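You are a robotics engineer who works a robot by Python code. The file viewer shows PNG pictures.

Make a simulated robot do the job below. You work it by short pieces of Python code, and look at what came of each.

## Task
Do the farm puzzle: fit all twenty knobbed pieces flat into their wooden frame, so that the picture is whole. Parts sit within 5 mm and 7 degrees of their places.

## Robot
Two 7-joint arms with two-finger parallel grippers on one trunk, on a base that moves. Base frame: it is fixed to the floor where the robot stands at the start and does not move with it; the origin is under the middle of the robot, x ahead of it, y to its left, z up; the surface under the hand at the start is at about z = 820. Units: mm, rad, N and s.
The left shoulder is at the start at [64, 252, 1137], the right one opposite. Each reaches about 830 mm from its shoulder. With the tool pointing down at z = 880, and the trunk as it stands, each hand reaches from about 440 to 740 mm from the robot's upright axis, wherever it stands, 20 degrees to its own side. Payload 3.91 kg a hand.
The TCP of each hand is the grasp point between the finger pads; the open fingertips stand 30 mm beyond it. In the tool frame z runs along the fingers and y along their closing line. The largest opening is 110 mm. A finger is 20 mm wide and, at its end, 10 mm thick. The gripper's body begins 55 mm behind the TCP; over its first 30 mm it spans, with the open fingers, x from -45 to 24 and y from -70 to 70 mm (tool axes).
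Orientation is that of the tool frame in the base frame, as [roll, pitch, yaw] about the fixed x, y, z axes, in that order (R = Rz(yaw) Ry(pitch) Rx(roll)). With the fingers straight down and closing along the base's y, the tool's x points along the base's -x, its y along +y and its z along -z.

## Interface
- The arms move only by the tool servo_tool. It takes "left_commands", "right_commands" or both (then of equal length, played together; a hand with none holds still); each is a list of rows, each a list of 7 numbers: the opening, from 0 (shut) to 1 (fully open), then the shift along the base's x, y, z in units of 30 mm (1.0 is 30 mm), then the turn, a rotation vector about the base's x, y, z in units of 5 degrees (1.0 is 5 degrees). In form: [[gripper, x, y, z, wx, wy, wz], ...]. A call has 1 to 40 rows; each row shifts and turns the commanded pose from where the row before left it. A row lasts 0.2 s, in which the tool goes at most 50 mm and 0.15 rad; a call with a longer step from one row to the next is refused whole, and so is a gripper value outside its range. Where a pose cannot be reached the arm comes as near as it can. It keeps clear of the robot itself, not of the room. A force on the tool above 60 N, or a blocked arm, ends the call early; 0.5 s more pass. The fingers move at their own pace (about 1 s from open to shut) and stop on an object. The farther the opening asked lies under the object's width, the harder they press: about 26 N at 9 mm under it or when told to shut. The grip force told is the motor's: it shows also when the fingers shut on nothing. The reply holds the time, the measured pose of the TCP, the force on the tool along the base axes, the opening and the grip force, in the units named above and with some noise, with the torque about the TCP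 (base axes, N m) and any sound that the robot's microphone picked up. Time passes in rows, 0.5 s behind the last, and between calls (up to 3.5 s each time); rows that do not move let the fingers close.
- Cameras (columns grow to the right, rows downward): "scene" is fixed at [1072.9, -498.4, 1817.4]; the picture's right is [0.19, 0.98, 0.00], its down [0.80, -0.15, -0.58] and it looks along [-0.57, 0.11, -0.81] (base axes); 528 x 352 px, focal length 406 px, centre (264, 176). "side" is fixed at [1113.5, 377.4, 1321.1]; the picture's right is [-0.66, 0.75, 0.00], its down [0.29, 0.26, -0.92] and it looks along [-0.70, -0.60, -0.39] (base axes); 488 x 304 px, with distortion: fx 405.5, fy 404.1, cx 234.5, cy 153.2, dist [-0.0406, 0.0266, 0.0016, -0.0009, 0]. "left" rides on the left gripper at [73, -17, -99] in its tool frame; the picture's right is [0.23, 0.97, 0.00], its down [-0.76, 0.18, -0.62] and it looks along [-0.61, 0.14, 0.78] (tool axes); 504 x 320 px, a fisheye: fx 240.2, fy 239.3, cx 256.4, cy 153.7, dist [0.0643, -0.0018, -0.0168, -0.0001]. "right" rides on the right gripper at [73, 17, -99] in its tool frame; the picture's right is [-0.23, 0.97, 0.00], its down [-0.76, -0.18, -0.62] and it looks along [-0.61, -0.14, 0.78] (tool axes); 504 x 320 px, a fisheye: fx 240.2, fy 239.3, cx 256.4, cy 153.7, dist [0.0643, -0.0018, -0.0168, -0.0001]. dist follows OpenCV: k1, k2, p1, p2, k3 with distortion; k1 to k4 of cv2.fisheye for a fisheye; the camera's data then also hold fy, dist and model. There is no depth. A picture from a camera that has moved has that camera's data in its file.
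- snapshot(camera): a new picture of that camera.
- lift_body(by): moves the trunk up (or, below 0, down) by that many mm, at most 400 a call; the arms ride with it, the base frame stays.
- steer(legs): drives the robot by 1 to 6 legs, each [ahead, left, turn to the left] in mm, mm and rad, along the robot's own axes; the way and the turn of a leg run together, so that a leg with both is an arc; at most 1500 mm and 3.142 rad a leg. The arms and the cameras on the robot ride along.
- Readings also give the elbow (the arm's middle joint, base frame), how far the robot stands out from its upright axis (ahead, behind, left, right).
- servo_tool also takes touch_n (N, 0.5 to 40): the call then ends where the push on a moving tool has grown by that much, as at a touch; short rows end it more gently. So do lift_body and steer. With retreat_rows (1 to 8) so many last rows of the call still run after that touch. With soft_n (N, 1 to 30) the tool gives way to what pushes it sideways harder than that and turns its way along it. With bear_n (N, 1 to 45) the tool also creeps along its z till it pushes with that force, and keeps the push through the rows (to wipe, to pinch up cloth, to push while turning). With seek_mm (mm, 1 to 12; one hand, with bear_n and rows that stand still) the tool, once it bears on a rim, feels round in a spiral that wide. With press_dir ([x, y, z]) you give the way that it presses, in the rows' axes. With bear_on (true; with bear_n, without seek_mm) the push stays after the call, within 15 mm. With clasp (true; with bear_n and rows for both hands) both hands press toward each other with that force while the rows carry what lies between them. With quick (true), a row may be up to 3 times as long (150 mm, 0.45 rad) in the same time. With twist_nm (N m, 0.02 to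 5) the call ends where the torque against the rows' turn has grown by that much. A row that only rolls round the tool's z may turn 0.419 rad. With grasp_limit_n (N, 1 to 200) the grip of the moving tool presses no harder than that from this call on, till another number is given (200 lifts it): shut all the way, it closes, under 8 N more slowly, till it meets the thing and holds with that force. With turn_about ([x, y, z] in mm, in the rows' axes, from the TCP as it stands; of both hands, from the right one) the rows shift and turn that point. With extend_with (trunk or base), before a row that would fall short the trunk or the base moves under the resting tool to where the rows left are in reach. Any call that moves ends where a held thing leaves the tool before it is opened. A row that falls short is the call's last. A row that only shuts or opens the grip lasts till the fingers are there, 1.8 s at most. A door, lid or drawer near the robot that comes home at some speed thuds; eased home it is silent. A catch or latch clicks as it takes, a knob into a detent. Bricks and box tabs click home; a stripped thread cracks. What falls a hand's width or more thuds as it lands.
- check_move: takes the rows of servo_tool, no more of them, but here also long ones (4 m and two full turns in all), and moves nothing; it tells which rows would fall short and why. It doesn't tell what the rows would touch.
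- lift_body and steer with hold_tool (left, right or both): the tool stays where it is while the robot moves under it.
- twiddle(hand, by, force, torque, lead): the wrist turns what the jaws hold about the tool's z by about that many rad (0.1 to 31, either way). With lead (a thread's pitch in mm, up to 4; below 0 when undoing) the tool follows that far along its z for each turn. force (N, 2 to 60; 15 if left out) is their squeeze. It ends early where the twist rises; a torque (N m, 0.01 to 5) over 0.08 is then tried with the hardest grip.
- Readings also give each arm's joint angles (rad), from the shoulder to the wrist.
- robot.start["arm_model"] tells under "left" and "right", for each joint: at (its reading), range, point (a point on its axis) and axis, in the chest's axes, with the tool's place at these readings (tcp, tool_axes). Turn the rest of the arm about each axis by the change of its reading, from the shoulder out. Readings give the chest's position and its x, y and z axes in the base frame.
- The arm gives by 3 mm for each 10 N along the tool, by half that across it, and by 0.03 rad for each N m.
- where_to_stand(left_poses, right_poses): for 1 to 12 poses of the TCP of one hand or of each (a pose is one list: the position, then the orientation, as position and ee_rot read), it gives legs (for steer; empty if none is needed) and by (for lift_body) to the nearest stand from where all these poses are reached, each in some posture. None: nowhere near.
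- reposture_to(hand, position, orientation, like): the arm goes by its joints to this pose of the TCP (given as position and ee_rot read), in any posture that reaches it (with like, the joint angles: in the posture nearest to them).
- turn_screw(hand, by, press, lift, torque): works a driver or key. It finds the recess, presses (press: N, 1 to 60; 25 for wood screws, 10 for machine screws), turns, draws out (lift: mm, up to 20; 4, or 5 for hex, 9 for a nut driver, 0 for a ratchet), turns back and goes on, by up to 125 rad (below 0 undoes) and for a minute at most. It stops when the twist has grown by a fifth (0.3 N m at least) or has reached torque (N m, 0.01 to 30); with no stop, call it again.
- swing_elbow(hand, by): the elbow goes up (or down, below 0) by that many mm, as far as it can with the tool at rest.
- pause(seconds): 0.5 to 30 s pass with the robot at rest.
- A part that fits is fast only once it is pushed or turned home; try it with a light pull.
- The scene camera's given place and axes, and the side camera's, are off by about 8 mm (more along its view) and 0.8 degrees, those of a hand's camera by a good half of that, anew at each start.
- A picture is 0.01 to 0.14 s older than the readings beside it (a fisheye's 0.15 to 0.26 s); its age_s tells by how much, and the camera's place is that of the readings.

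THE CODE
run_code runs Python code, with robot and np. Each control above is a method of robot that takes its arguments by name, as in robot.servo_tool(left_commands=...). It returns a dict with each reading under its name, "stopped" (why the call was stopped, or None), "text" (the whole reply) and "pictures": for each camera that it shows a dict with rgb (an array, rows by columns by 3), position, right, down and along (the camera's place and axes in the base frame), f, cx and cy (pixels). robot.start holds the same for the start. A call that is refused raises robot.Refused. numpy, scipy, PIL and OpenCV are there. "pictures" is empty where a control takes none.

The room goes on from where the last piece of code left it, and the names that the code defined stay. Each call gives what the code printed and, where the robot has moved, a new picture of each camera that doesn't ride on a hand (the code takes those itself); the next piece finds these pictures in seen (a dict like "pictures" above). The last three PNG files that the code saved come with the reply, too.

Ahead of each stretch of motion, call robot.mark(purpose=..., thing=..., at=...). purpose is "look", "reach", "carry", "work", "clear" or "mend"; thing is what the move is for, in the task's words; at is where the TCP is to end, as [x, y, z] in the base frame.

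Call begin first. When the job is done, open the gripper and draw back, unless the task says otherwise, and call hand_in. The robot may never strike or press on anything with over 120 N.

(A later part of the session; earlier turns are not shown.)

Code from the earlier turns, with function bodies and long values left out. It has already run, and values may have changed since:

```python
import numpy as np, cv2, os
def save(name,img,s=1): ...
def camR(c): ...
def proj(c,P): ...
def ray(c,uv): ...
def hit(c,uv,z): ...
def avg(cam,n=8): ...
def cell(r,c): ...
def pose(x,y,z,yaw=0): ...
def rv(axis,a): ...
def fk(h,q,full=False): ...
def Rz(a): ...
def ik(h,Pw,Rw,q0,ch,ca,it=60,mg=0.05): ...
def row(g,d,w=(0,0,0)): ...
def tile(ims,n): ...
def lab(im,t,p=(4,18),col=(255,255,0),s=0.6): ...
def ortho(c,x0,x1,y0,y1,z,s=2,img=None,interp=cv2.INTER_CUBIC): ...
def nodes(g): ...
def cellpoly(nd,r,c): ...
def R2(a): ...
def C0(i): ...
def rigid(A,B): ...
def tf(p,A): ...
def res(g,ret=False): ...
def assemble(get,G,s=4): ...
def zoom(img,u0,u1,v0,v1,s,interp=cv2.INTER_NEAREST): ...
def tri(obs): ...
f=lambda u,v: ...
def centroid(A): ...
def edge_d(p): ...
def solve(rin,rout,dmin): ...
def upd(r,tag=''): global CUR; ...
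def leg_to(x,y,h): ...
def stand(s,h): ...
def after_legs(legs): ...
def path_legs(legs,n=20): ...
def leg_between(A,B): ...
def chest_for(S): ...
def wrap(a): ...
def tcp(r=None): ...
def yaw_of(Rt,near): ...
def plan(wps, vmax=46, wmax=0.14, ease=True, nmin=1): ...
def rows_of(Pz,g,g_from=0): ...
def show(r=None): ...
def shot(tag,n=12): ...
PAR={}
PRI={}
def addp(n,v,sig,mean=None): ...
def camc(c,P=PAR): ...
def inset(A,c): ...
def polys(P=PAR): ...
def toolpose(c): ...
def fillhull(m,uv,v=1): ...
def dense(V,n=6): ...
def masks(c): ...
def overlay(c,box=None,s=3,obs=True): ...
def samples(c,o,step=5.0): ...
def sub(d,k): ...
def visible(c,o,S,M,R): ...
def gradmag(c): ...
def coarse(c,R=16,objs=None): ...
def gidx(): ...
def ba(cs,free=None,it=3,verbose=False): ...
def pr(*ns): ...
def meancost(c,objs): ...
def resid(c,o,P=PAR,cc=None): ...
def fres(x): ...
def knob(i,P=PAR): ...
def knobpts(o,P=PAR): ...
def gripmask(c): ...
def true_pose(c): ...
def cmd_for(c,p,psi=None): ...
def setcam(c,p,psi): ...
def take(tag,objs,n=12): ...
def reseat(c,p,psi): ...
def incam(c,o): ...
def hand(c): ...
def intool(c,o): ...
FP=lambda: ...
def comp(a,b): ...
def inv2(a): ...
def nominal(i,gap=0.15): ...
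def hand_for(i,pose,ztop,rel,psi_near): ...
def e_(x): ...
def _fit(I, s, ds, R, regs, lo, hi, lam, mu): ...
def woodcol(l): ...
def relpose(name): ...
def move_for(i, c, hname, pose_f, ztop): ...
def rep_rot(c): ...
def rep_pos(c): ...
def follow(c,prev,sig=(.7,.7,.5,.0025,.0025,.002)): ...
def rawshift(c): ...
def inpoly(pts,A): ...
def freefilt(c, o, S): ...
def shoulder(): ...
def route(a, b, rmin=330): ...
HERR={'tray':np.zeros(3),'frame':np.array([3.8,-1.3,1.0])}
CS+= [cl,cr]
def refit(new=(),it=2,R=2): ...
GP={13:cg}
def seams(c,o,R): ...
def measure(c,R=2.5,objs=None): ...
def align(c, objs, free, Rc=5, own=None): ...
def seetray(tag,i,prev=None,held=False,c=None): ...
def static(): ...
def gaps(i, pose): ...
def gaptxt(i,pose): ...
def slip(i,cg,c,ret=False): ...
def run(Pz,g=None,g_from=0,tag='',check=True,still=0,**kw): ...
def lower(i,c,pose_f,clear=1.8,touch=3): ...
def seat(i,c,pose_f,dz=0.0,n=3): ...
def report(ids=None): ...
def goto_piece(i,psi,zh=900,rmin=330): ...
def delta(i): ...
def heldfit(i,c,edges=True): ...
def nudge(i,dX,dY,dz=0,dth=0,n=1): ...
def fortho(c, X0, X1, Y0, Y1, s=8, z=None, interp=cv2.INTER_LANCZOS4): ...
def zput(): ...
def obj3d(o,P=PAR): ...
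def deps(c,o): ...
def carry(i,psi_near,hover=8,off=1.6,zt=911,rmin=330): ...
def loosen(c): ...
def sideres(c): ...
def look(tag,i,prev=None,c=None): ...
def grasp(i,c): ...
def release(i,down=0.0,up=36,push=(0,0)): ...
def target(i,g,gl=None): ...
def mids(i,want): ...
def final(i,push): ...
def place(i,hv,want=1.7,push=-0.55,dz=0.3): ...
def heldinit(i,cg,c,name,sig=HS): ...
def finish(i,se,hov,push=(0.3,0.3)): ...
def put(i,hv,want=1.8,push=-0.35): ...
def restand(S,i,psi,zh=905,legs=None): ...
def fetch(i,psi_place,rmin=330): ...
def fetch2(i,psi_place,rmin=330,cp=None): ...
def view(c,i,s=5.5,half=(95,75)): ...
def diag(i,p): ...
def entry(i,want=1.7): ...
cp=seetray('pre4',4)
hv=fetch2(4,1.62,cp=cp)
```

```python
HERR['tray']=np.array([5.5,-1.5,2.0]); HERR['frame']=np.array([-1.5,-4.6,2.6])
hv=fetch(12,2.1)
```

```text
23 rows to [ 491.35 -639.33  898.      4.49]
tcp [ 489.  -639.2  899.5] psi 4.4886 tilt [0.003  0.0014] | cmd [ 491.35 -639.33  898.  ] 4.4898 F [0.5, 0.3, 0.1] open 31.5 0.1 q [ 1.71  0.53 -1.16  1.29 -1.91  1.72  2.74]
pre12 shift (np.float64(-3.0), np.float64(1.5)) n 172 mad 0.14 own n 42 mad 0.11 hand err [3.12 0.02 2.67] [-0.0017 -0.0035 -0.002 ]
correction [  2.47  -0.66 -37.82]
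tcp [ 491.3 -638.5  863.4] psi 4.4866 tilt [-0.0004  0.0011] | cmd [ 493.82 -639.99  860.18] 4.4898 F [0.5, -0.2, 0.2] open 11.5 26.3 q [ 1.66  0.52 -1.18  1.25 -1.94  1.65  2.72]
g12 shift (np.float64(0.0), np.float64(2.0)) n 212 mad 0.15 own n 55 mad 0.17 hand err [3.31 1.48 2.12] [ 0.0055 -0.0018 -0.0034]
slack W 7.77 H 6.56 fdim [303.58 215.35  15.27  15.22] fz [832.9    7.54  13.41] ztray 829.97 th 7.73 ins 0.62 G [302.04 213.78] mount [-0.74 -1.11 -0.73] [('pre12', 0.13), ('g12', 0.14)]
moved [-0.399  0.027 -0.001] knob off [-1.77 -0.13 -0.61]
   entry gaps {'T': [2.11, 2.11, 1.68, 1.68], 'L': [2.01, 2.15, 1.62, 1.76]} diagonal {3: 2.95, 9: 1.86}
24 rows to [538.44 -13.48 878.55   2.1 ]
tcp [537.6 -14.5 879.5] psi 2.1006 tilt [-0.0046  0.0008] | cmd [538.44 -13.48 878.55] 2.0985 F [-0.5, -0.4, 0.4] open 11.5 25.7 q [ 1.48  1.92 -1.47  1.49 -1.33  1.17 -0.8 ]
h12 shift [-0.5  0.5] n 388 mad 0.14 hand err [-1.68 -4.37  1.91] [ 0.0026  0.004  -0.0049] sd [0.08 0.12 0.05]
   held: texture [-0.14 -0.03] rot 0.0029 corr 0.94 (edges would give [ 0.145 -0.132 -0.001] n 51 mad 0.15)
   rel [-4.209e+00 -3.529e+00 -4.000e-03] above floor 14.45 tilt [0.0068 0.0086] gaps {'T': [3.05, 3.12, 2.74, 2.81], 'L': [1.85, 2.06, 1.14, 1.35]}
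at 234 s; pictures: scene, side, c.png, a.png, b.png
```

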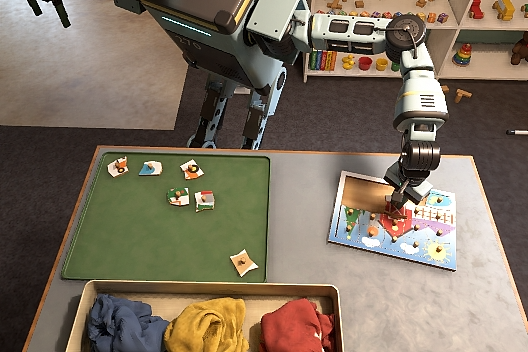

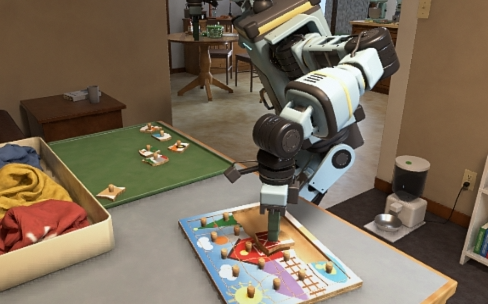

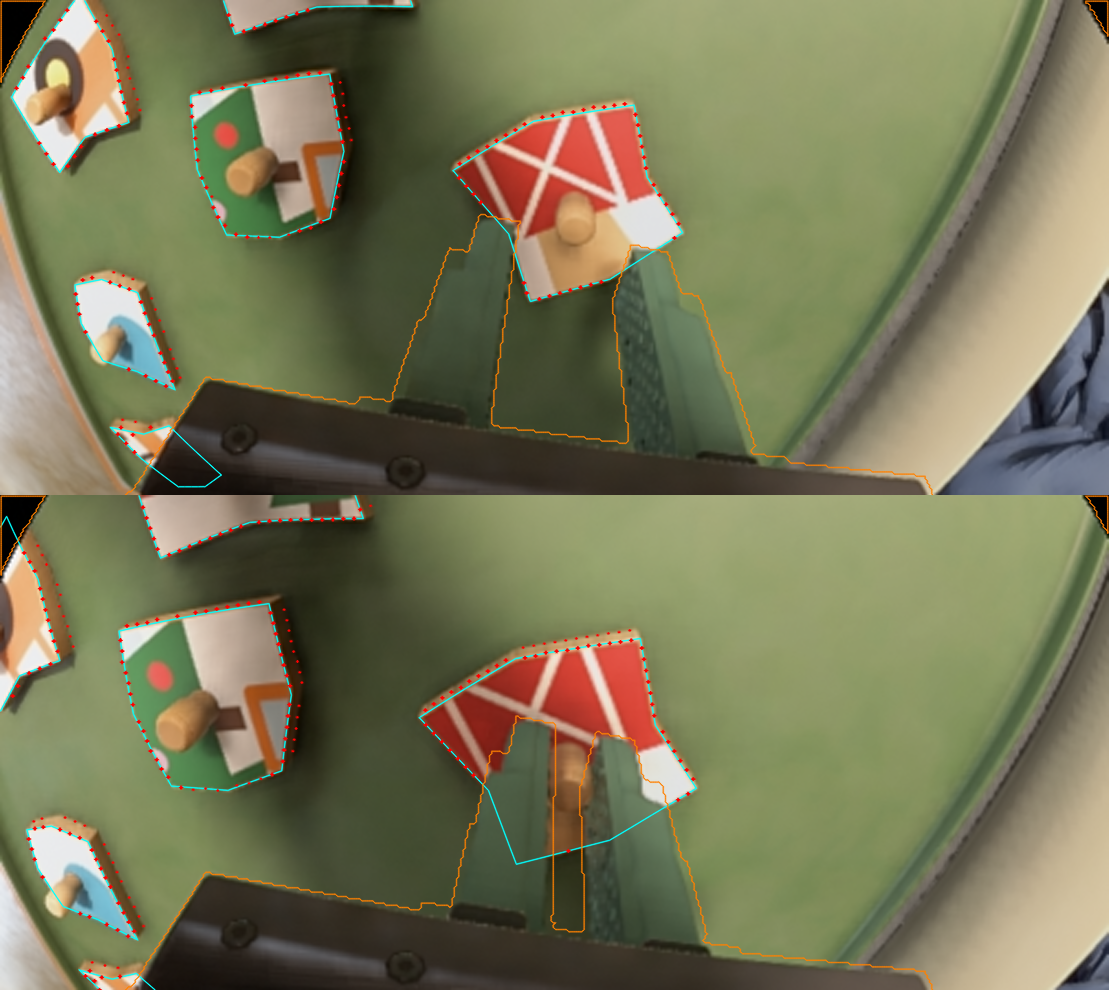

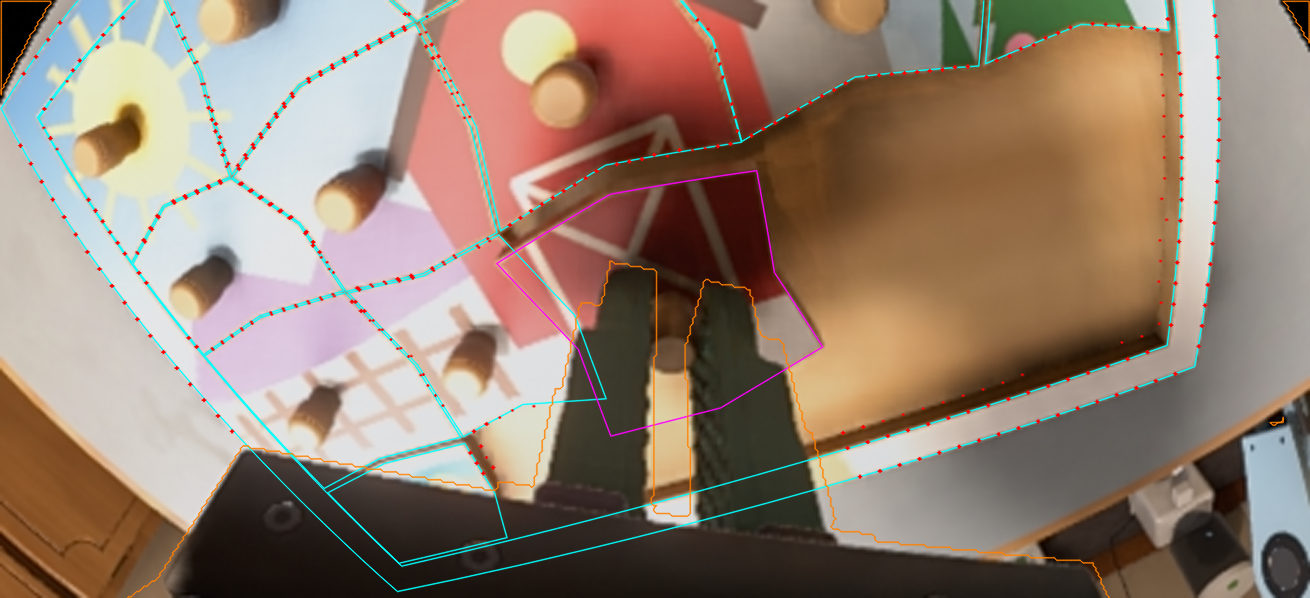

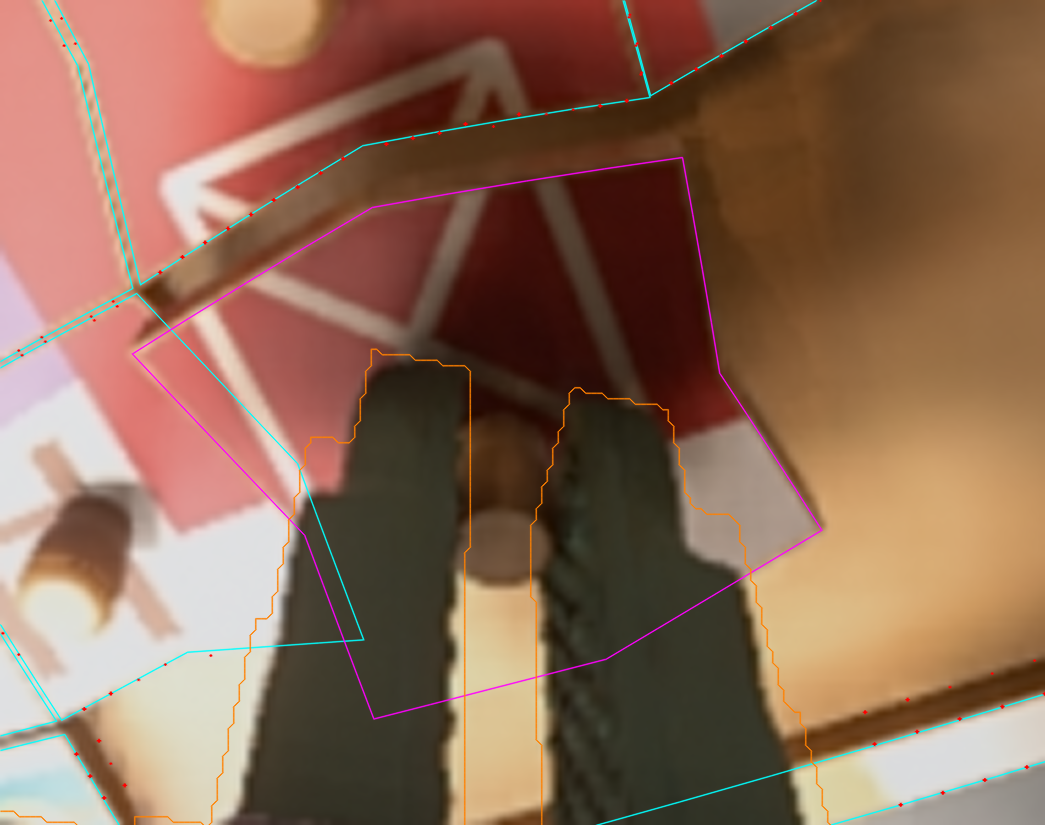

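```python
rl=put(12,hv)
```

```text
entry gaps {'T': [2.11, 2.11, 1.68, 1.68], 'L': [2.01, 2.15, 1.62, 1.76]} diagonal {3: 2.95, 9: 1.86}
tcp [539.  -13.2 867.2] psi 2.1006 tilt [-0.0046  0.0008] | cmd [539.29 -14.15 866.31] 2.1008 F [-0.2, -0.8, -0.2] open 11.5 26.0 q [ 1.47  1.91 -1.5   1.48 -1.32  1.13 -0.8 ]
l12 shift [-1.  0.] n 363 mad 0.14 hand err [-1.87 -4.2   2.4 ] [ 0.002   0.0022 -0.0036] sd [0.07 0.1  0.05]
   held: texture [-0.14 -0.03] rot 0.0028 corr 0.94 
   rel [-3.368 -3.711 -0.004] above floor 2.68 tilt [0.0061 0.008 ] gaps {'T': [2.24, 2.32, 1.88, 1.96], 'L': [1.89, 2.1, 1.51, 1.73]}
   seat step [2.44040242 2.19866974] [-2.7812  0.0059]
tcp [540.5 -13.7 866.5] psi 2.1076 tilt [-0.0053 -0.002 ] | cmd [542.44 -13.22 863.53] 2.1067 F [-3.4, -0.4, 1.0] open 11.5 25.9 q [ 1.47  1.9  -1.5   1.46 -1.32  1.13 -0.8 ]
   force in frame axes [-2.3 -1.6] 1.57 torque [-0.01, 0.02, -0.07]
s12 shift [-1.5  0. ] n 385 mad 0.15 hand err [-2.8  -4.31  2.74] [ 0.0012  0.0032 -0.0053] sd [0.07 0.09 0.04]
   held: texture [-0.17 -0.06] rot 0.0047 corr 0.94 
   rel [-1.813 -2.081  0.003] above floor 0.24 tilt [0.006  0.0104] gaps {'T': [0.67, 0.51, 0.74, 0.58], 'L': [0.33, 0.32, 0.29, 0.28]}
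r12 shift [1.5 0.5] n 384 mad 0.14 hand err [-0.72 -4.63  2.87] [ 0.0044  0.0027 -0.0073] sd [0.1  0.13 0.06]
slack W 7.86 H 6.45 fdim [303.7  215.24  15.24  15.2 ] fz [832.92   7.57  13.64] ztray 829.96 th 7.73 ins 0.62 G [302.05 213.76] mount [-0.73 -1.12 -0.72] [('r12', 0.13)]
  P16 [-1.271e+00 -4.540e+00  4.000e-03] {'T': [0.79, 0.53, 0.4, 0.13], 'R': [3.4, 3.29, 3.29, 3.19], 'L': [1.82, 1.59, 1.66, 1.44]}
  P4 [-1.843 -1.777  0.003] {'T': [0.58, 0.66, 0.68, 0.77], 'R': [0.5, 0.47, 0.51, 0.48], 'L': [0.86, 0.86, 0.81, 0.81]}
  P12 [-1.863e+00 -2.261e+00  2.000e-03] {'T': [0.72, 0.59, 0.73, 0.6], 'L': [0.48, 0.51, 0.47, 0.5]}
at 239 s; pictures: scene, side, a.png, b.png, d.png
```

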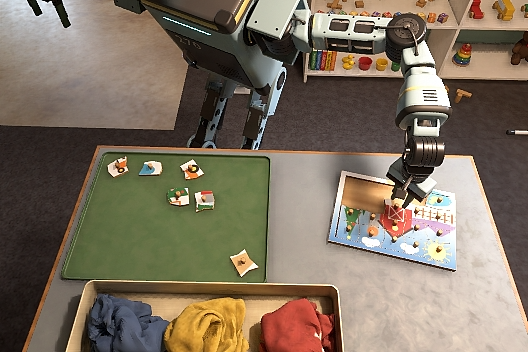

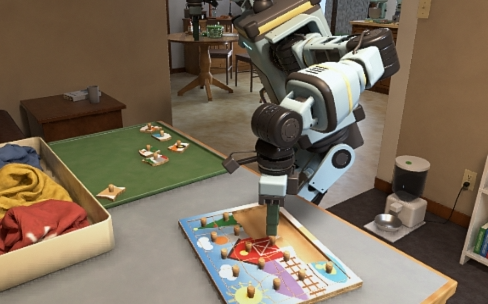

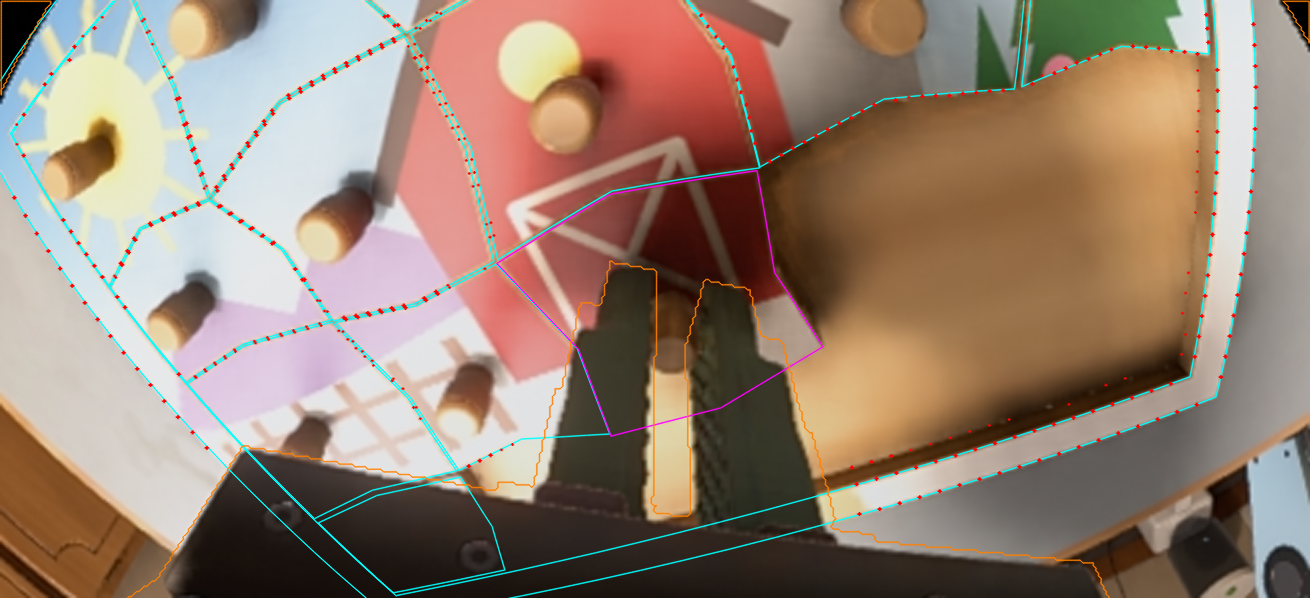

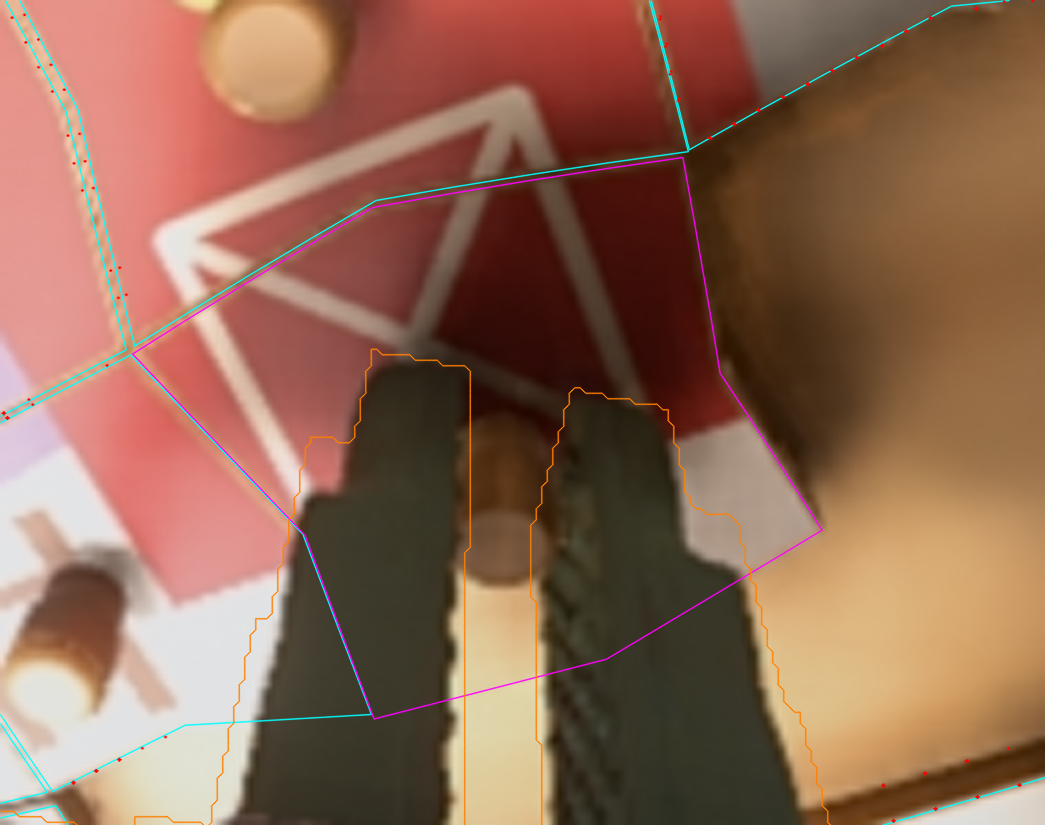

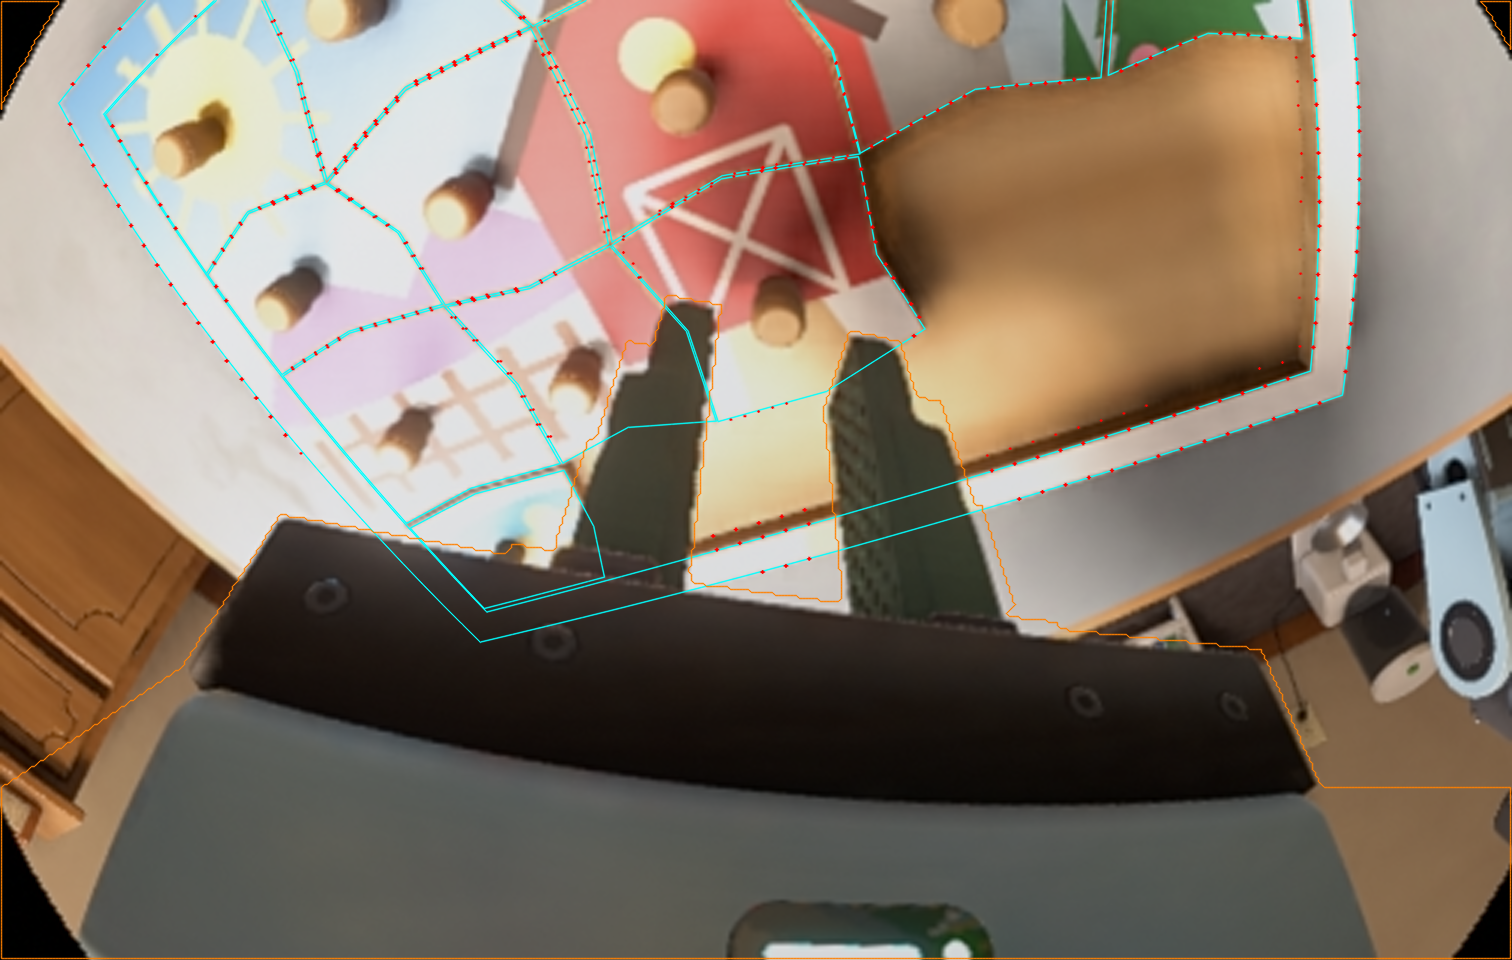

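```python
hv=fetch(8,2.25)
```

```text
18 rows to [ 412.04 -546.01  897.33    4.2 ]
tcp [ 410.9 -545.1  900.3] psi 4.2046 tilt [-0.0018  0.0021] | cmd [ 412.04 -546.01  897.33] 4.2045 F [-0.6, -0.3, 0.6] open 31.5 0.2 q [ 1.61  0.84 -1.17  1.87 -1.82  1.73  2.74]
pre8 shift (np.float64(1.5), np.float64(-1.0)) n 99 mad 0.25 own n 40 mad 0.28 hand err [ 4.75 -2.33  0.67] [ 0.009   0.0127 -0.0085]
correction [ -0.79   2.89 -35.16]
tcp [ 410.4 -542.2  863.7] psi 4.2046 tilt [-0.0018  0.0021] | cmd [ 411.25 -543.12  862.18] 4.2045 F [-0.4, 0.9, -0.5] open 11.7 25.9 q [ 1.54  0.84 -1.19  1.86 -1.88  1.66  2.73]
g8 shift (np.float64(0.0), np.float64(0.0)) n 76 mad 0.35 own n 54 mad 0.45 hand err [ 5.14 -1.36  0.72] [ 0.006   0.0122 -0.0086]
slack W 7.86 H 6.42 fdim [303.66 215.21  15.24  15.21] fz [832.94   7.57  13.65] ztray 829.98 th 7.75 ins 0.62 G [301.97 213.74] mount [-0.74 -1.18 -0.72] [('pre8', 0.24), ('g8', 0.33)]
moved [-1.187 -0.352 -0.006] knob off [-1.82  0.02  0.23]
   entry gaps {'T': [2.31, 2.21, 1.68, 1.57], 'L': [1.6, 1.66, 2.19, 2.24]} diagonal {15: 2.5, 16: 2.1}
21 rows to [516.11 -70.81 880.07   2.26]
tcp [515.4 -70.2 880.4] psi 2.2576 tilt [-0.004  -0.0007] | cmd [516.11 -70.81 880.07] 2.2569 F [0.3, -0.4, 0.0] open 11.7 26.2 q [ 1.47  1.94 -1.44  1.7  -1.41  1.16 -0.42]
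h8 shift [0.5 0.5] n 340 mad 0.17 hand err [-0.95 -3.58  2.18] [ 0.0011  0.002  -0.0043] sd [0.1  0.13 0.07]
   held: texture [ 0.23 -0.04] rot 0.0189 corr 0.88 (edges would give [0.294 0.059 0.004] n 54 mad 0.22)
   rel [-3.209e+00 -3.184e+00 -2.000e-03] above floor 15.42 tilt [-0.0012  0.0054] gaps {'T': [2.02, 1.95, 1.8, 1.74], 'L': [0.57, 0.65, 1.13, 1.22]}
at 249 s; pictures: scene, side, c.png, a.png, b.png
```

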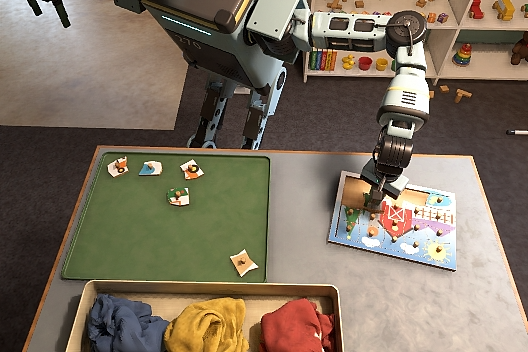

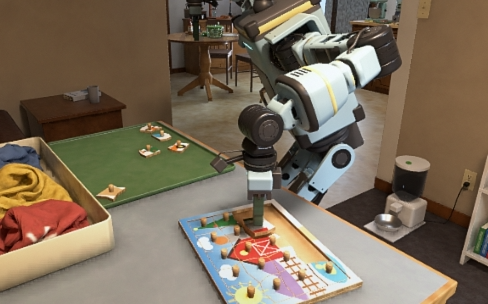

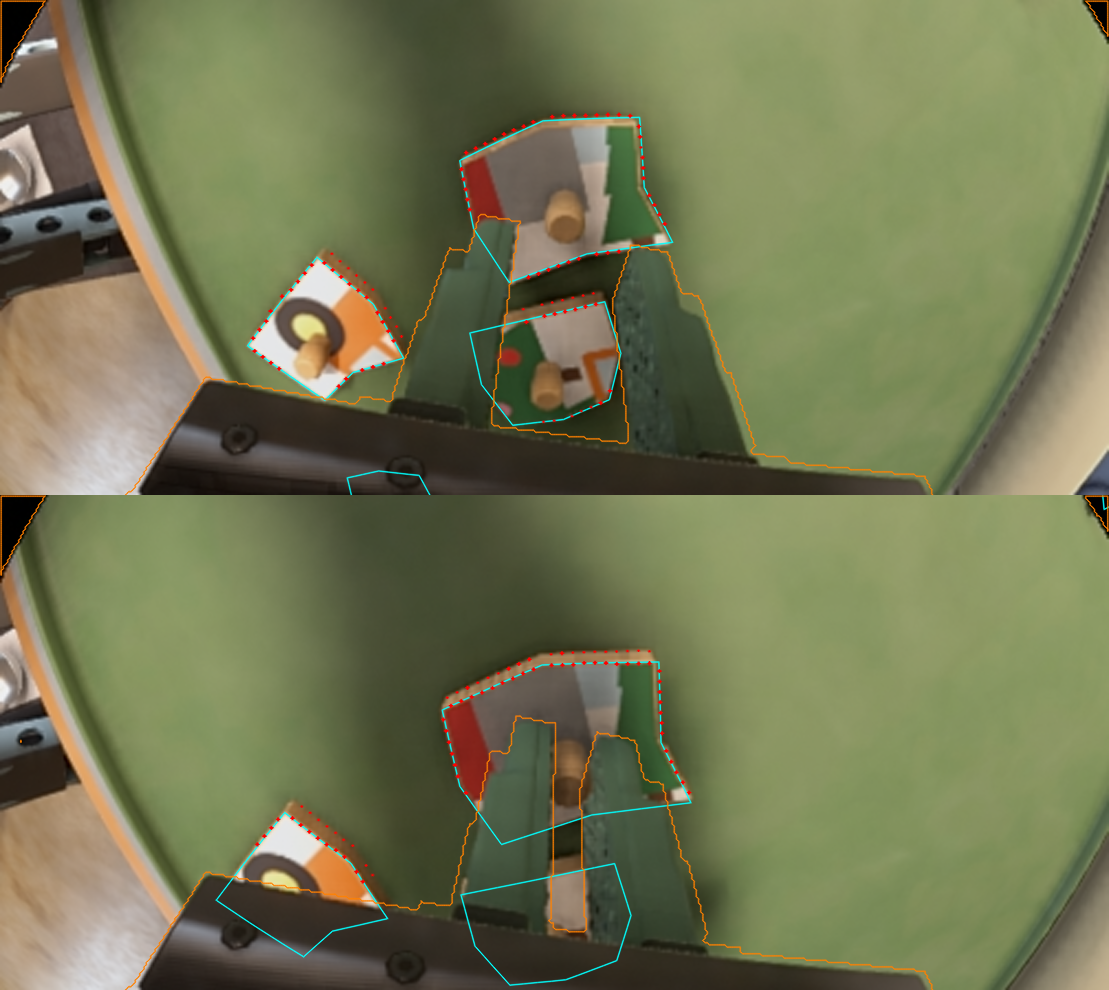

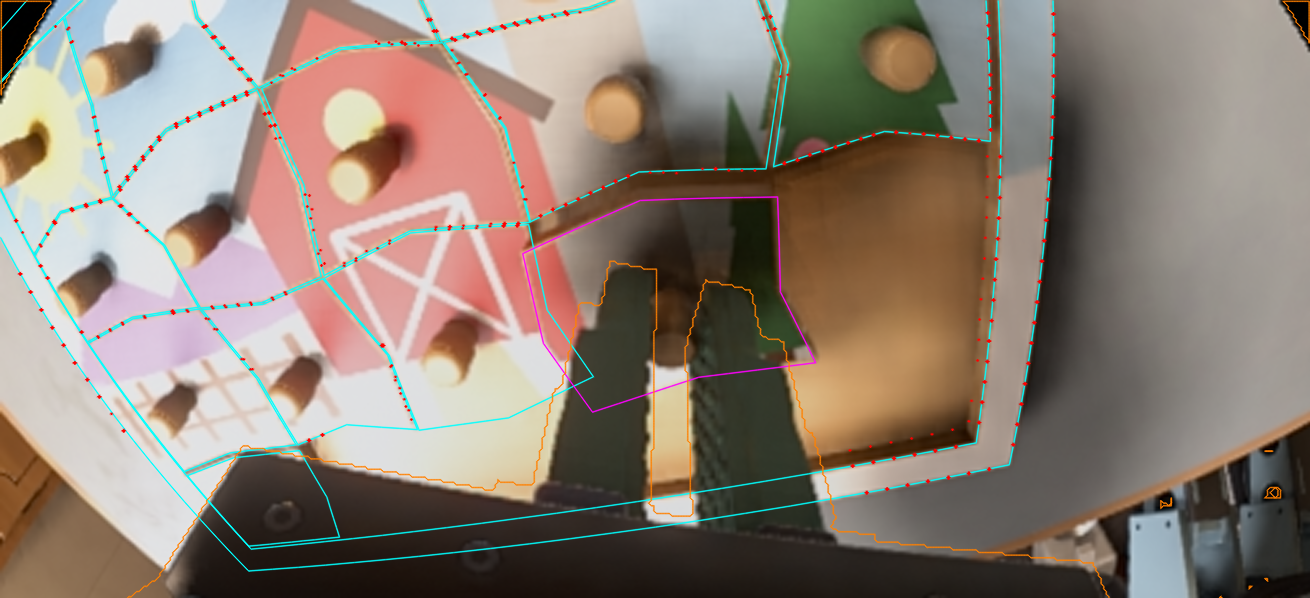

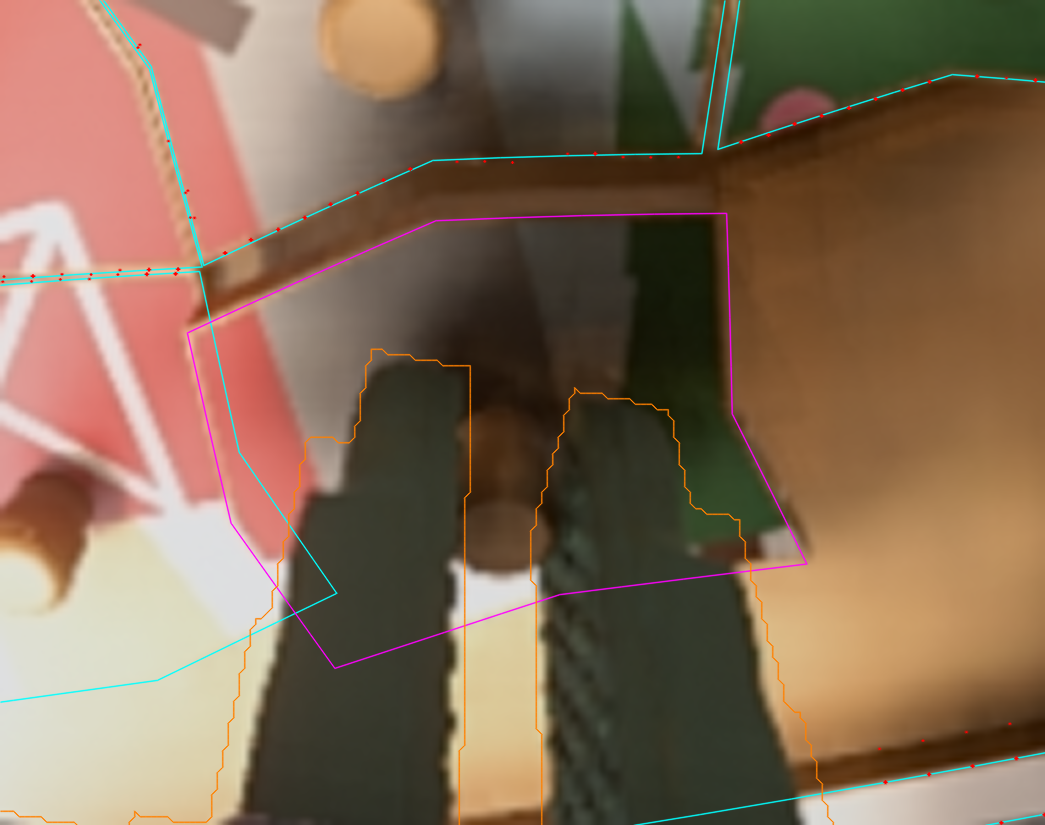

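```python
cp=[c for c in CS if c['tag']=='pre8'][0]; cg=GP[8]
print(PAR['t8'],PAR['g8'],PAR['e_pre8'],PAR['e_g8'],[c['tag'] for c in CS if ('tray',8,'t8') in c['ob']])
CS[:]=[c for c in CS if c is not cp and c is not cg]
refit([],it=1); print('t8 without',PAR['t8'])
def retry(c,own,he,held=False):
    n='e_'+c['tag']; w=np.r_[rep_rot(c)[:2]+[0.001,-0.002],-0.004]
    PAR[n]=np.r_[he+np.cross(w,c['position']-c['cmd'][:3]),w]; PRI[n]=(PAR[n].copy(),np.array([3,3,1.0,.002,.002,.004])); c['ob']={}
    rest=[o for o in c['objs'] if o!=own]
    print(align(c,c['objs'],None,3,own))
    for R in (2,1.5): measure(c,R,rest); ba([c],[n])
    print('others',(hand(c)[0]-c['cmd'][:3]).round(2),PAR[n][3:].round(4),np.median(np.abs(np.concatenate([resid(c,o) for o in c['ob']]))))
retry(cp,('tray',8,'t8'),np.array([3.5,0,2.4])); retry(cg,('tray',8,'g8'),np.array([3.8,0.8,2.0]))
save('c.png',np.vstack([overlay(cp,(100,380,30,205),4),overlay(cg,(100,380,30,205),4)]))
```

```text
[ 411.81773064 -546.55534045    1.50879224] [ 410.63047925 -546.90686337    1.50264705] [ 5.89526458e+00 -2.23779848e+00  9.61321733e-01  2.88115202e-03
  8.28062360e-03 -7.50812282e-03] [ 4.36488506e+00 -7.24958470e-01  8.16897926e-01 -1.16514645e-03
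  8.22872088e-04 -1.36563290e-03] ['L0', 'L2', 'L3', 'pre13', 'R0', 'R2', 'R3', 'SC0', 'g13', 'pre14', 'g14', 'pre17', 'g17', 'pre9', 'pre16', 'pre4', 'g4', 'pre12', 'g12', 'pre8']
slack W 7.87 H 6.44 fdim [303.71 215.24  15.24  15.2 ] fz [832.92   7.57  13.65] ztray 829.96 th 7.73 ins 0.62 G [302.05 213.76] mount [-0.73 -1.12 -0.72] []
t8 without [ 411.74943468 -546.62038036    1.5094123 ]
(np.float64(-0.5), np.float64(-1.0))
others [4.44 0.03 2.87] [0.0016 0.0013 0.0004] 0.12221012791059713
(np.float64(0.0), np.float64(-2.5))
others [ 4.88 -0.45  2.32] [ 0.0015 -0.0019 -0.0027] 0.11109790340997827
at 249 s; pictures: c.png
```

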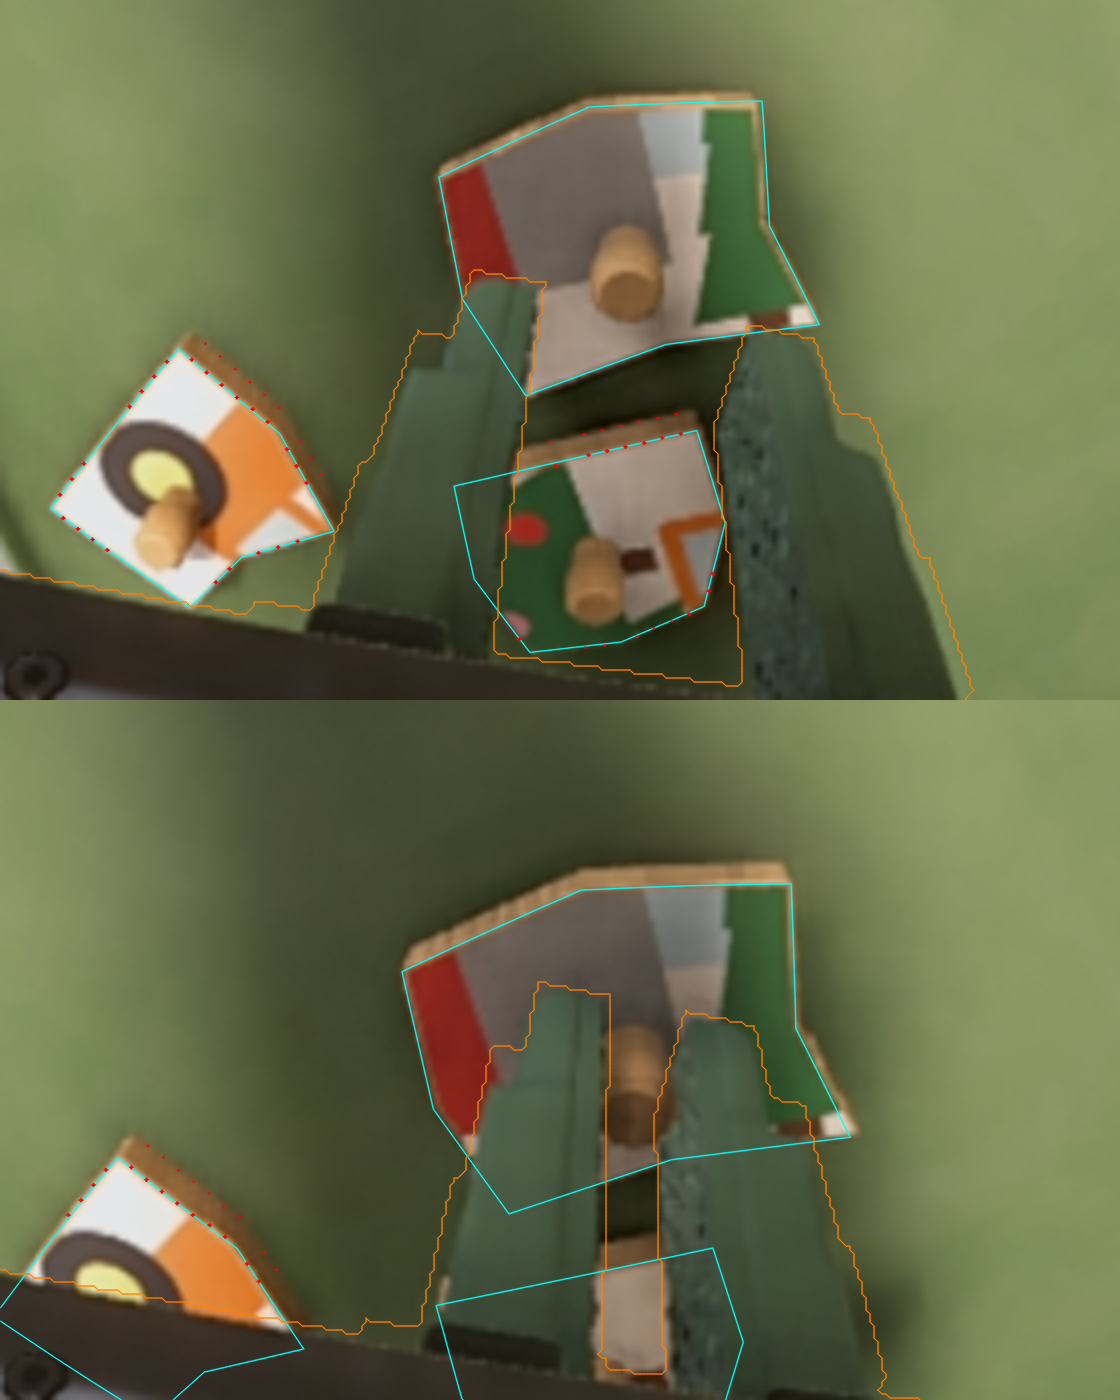

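```python
def ownfit(c,own,rots=(-.03,-.015,0,.015,.03),verbose=True):
    n=own[2]; p0=PAR[n].copy(); pri=PRI[n]; out=[]; i=own[1]; keep=c['ob'].pop(own,None)
    for dr in rots:
        for dx in (-.8,0,.8):
            for dy in (-.8,0,.8):
                PAR[n]=p0+[dx,dy,dr]; PRI[n]=(PAR[n].copy(),np.array([3,3,.08])); c['ob'].pop(own,None)
                try:
                    for R in (1.5,1.5,1.25): measure(c,R,[own]); ba([c],[n])
                    r=resid(c,own); out.append((np.mean(np.minimum(np.abs(r),.6)),len(r),PAR[n].copy()))
                except Exception as e: pass
    out.sort(key=lambda t:t[0]-0.002*t[1])
    if verbose: print([(round(o[0],3),o[1],(o[2]-p0).round(3)) for o in out[:4]], [(round(o[0],3),o[1],(o[2]-p0).round(3)) for o in out[-2:]])
    PAR[n]=out[0][2]; PRI[n]=(PAR[n].copy(),pri[1]); measure(c,1.25,[own])
t8=PAR['t8'].copy()
ownfit(cp,('tray',8,'t8')); ownfit(cg,('tray',8,'g8'))
print(PAR['t8'],PAR['g8'])
save('c.png',np.vstack([overlay(cp,(170,340,30,140),6.5),overlay(cg,(170,340,30,140),6.5)]))
```

```text
[(np.float64(0.207), 35, array([-0.182, -0.295, -0.003])), (np.float64(0.222), 38, array([-0.298, -0.384, -0.008])), (np.float64(0.222), 38, array([-0.298, -0.384, -0.008])), (np.float64(0.223), 38, array([-0.279, -0.381, -0.008]))] [(np.float64(0.369), 30, array([-1.515,  0.294,  0.054])), (np.float64(0.388), 30, array([-0.455,  0.772, -0.05 ]))]
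[(np.float64(0.307), 46, array([ 0.748, -0.184, -0.013])), (np.float64(0.294), 39, array([-0.774,  0.281,  0.016])), (np.float64(0.325), 46, array([ 0.65 , -0.187, -0.015])), (np.float64(0.318), 40, array([ 0.464, -0.123,  0.018]))] [(np.float64(0.432), 57, array([ 0.758,  0.018, -0.005])), (np.float64(0.438), 56, array([ 0.702,  0.042, -0.003]))]
[ 411.56704492 -546.91555122    1.5059668 ] [ 411.37826789 -547.09086968    1.48991981]
at 249 s; pictures: c.png
```

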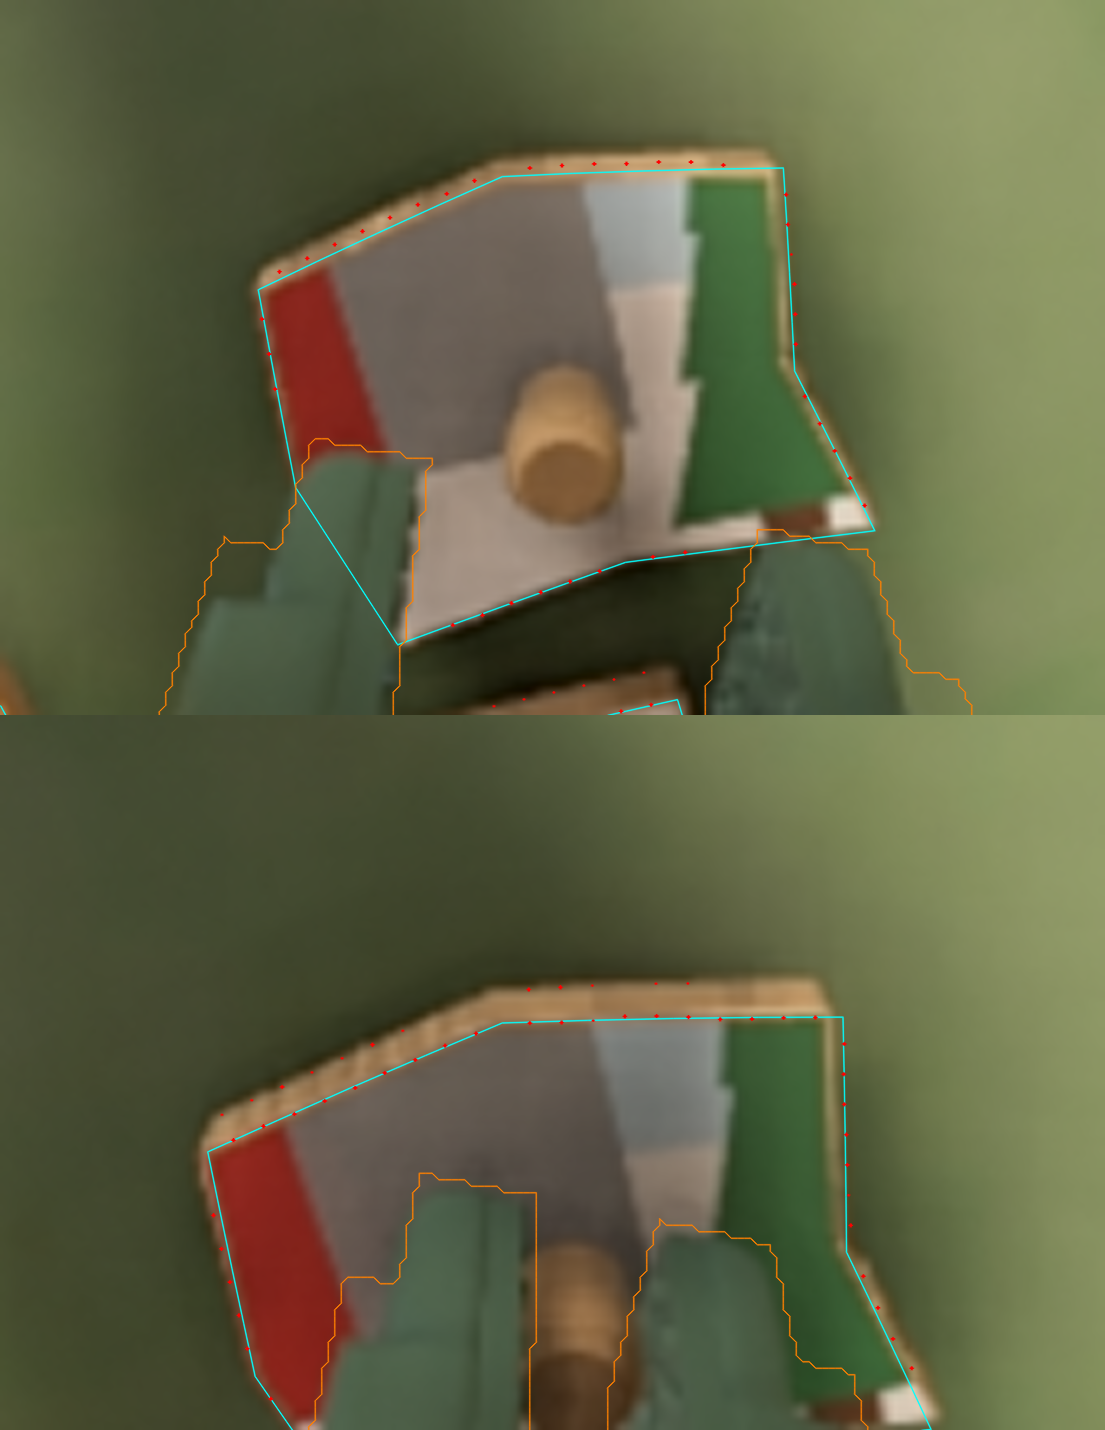

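```python
PAR['g8']=np.array([410.63047925-0.774,-546.90686337+0.281,1.50264705+0.016]); PRI['g8']=(PAR['g8'].copy(),np.array([2,2,.05])); measure(cg,1.5,[('tray',8,'g8')])
V0=polys()[8].copy()
loosen(cp); loosen(cg); CS.extend([cp,cg])
for k in range(3): refit([cp,cg],it=1,R=1.5)
print((polys()[8]-V0).round(2)); print(PAR['t8'],PAR['g8'],(hand(cp)[0]-cp['cmd'][:3]).round(2),(hand(cg)[0]-cg['cmd'][:3]).round(2),PAR['e_pre8'][3:],PAR['e_g8'][3:])
save('c.png',np.vstack([overlay(cp,(170,340,30,140),6.5),overlay(cg,(170,340,50,160),6.5)]))
hv=look('h8',8,None,hv); view(hv,8)
```

```text
slack W 7.86 H 6.48 fdim [303.71 215.23  15.24  15.2 ] fz [832.93   7.57  13.64] ztray 829.95 th 7.75 ins 0.62 G [302.09 213.75] mount [-0.7  -1.12 -0.72] [('pre8', 0.11), ('g8', 0.27)]
slack W 7.86 H 6.47 fdim [303.71 215.24  15.24  15.2 ] fz [832.92   7.57  13.64] ztray 829.95 th 7.75 ins 0.62 G [302.09 213.76] mount [-0.7  -1.12 -0.72] [('pre8', 0.11), ('g8', 0.35)]
slack W 7.86 H 6.47 fdim [303.72 215.24  15.24  15.2 ] fz [832.92   7.57  13.65] ztray 829.94 th 7.75 ins 0.62 G [302.09 213.76] mount [-0.7  -1.12 -0.72] [('pre8', 0.11), ('g8', 0.35)]
[[ 0.01  0.03]
 [-0.03  0.  ]
 [-0.08 -0.01]
 [-0.03  0.02]
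 [ 0.05  0.01]
 [ 0.09  0.01]
 [ 0.02 -0.  ]
 [ 0.01  0.01]]
[ 411.70139642 -546.6809287     1.50891874] [ 410.00861072 -546.35929546    1.52339722] [4.62 0.48 3.24] [5.08 0.03 2.35] [0.00084696 0.00100872 0.00211875] [-7.11912645e-04  2.04601302e-04 -7.28178104e-05]
h8 shift [0. 0.] n 341 mad 0.17 hand err [-0.9  -3.55  2.2 ] [ 0.0009  0.0018 -0.0042] sd [0.1  0.13 0.07]
   held: texture [ 0.45 -0.27] rot 0.0200 corr 0.82 (edges would give [-0.159  0.056 -0.   ] n 34 mad 0.19)
   rel [-3.362 -1.684  0.018] above floor 13.98 tilt [-0.0006  0.0054] gaps {'T': [2.27, 1.61, 2.28, 1.61], 'L': [-0.59, -1.02, -0.3, -0.72]}
at 249 s; pictures: c.png, a.png, b.png
```

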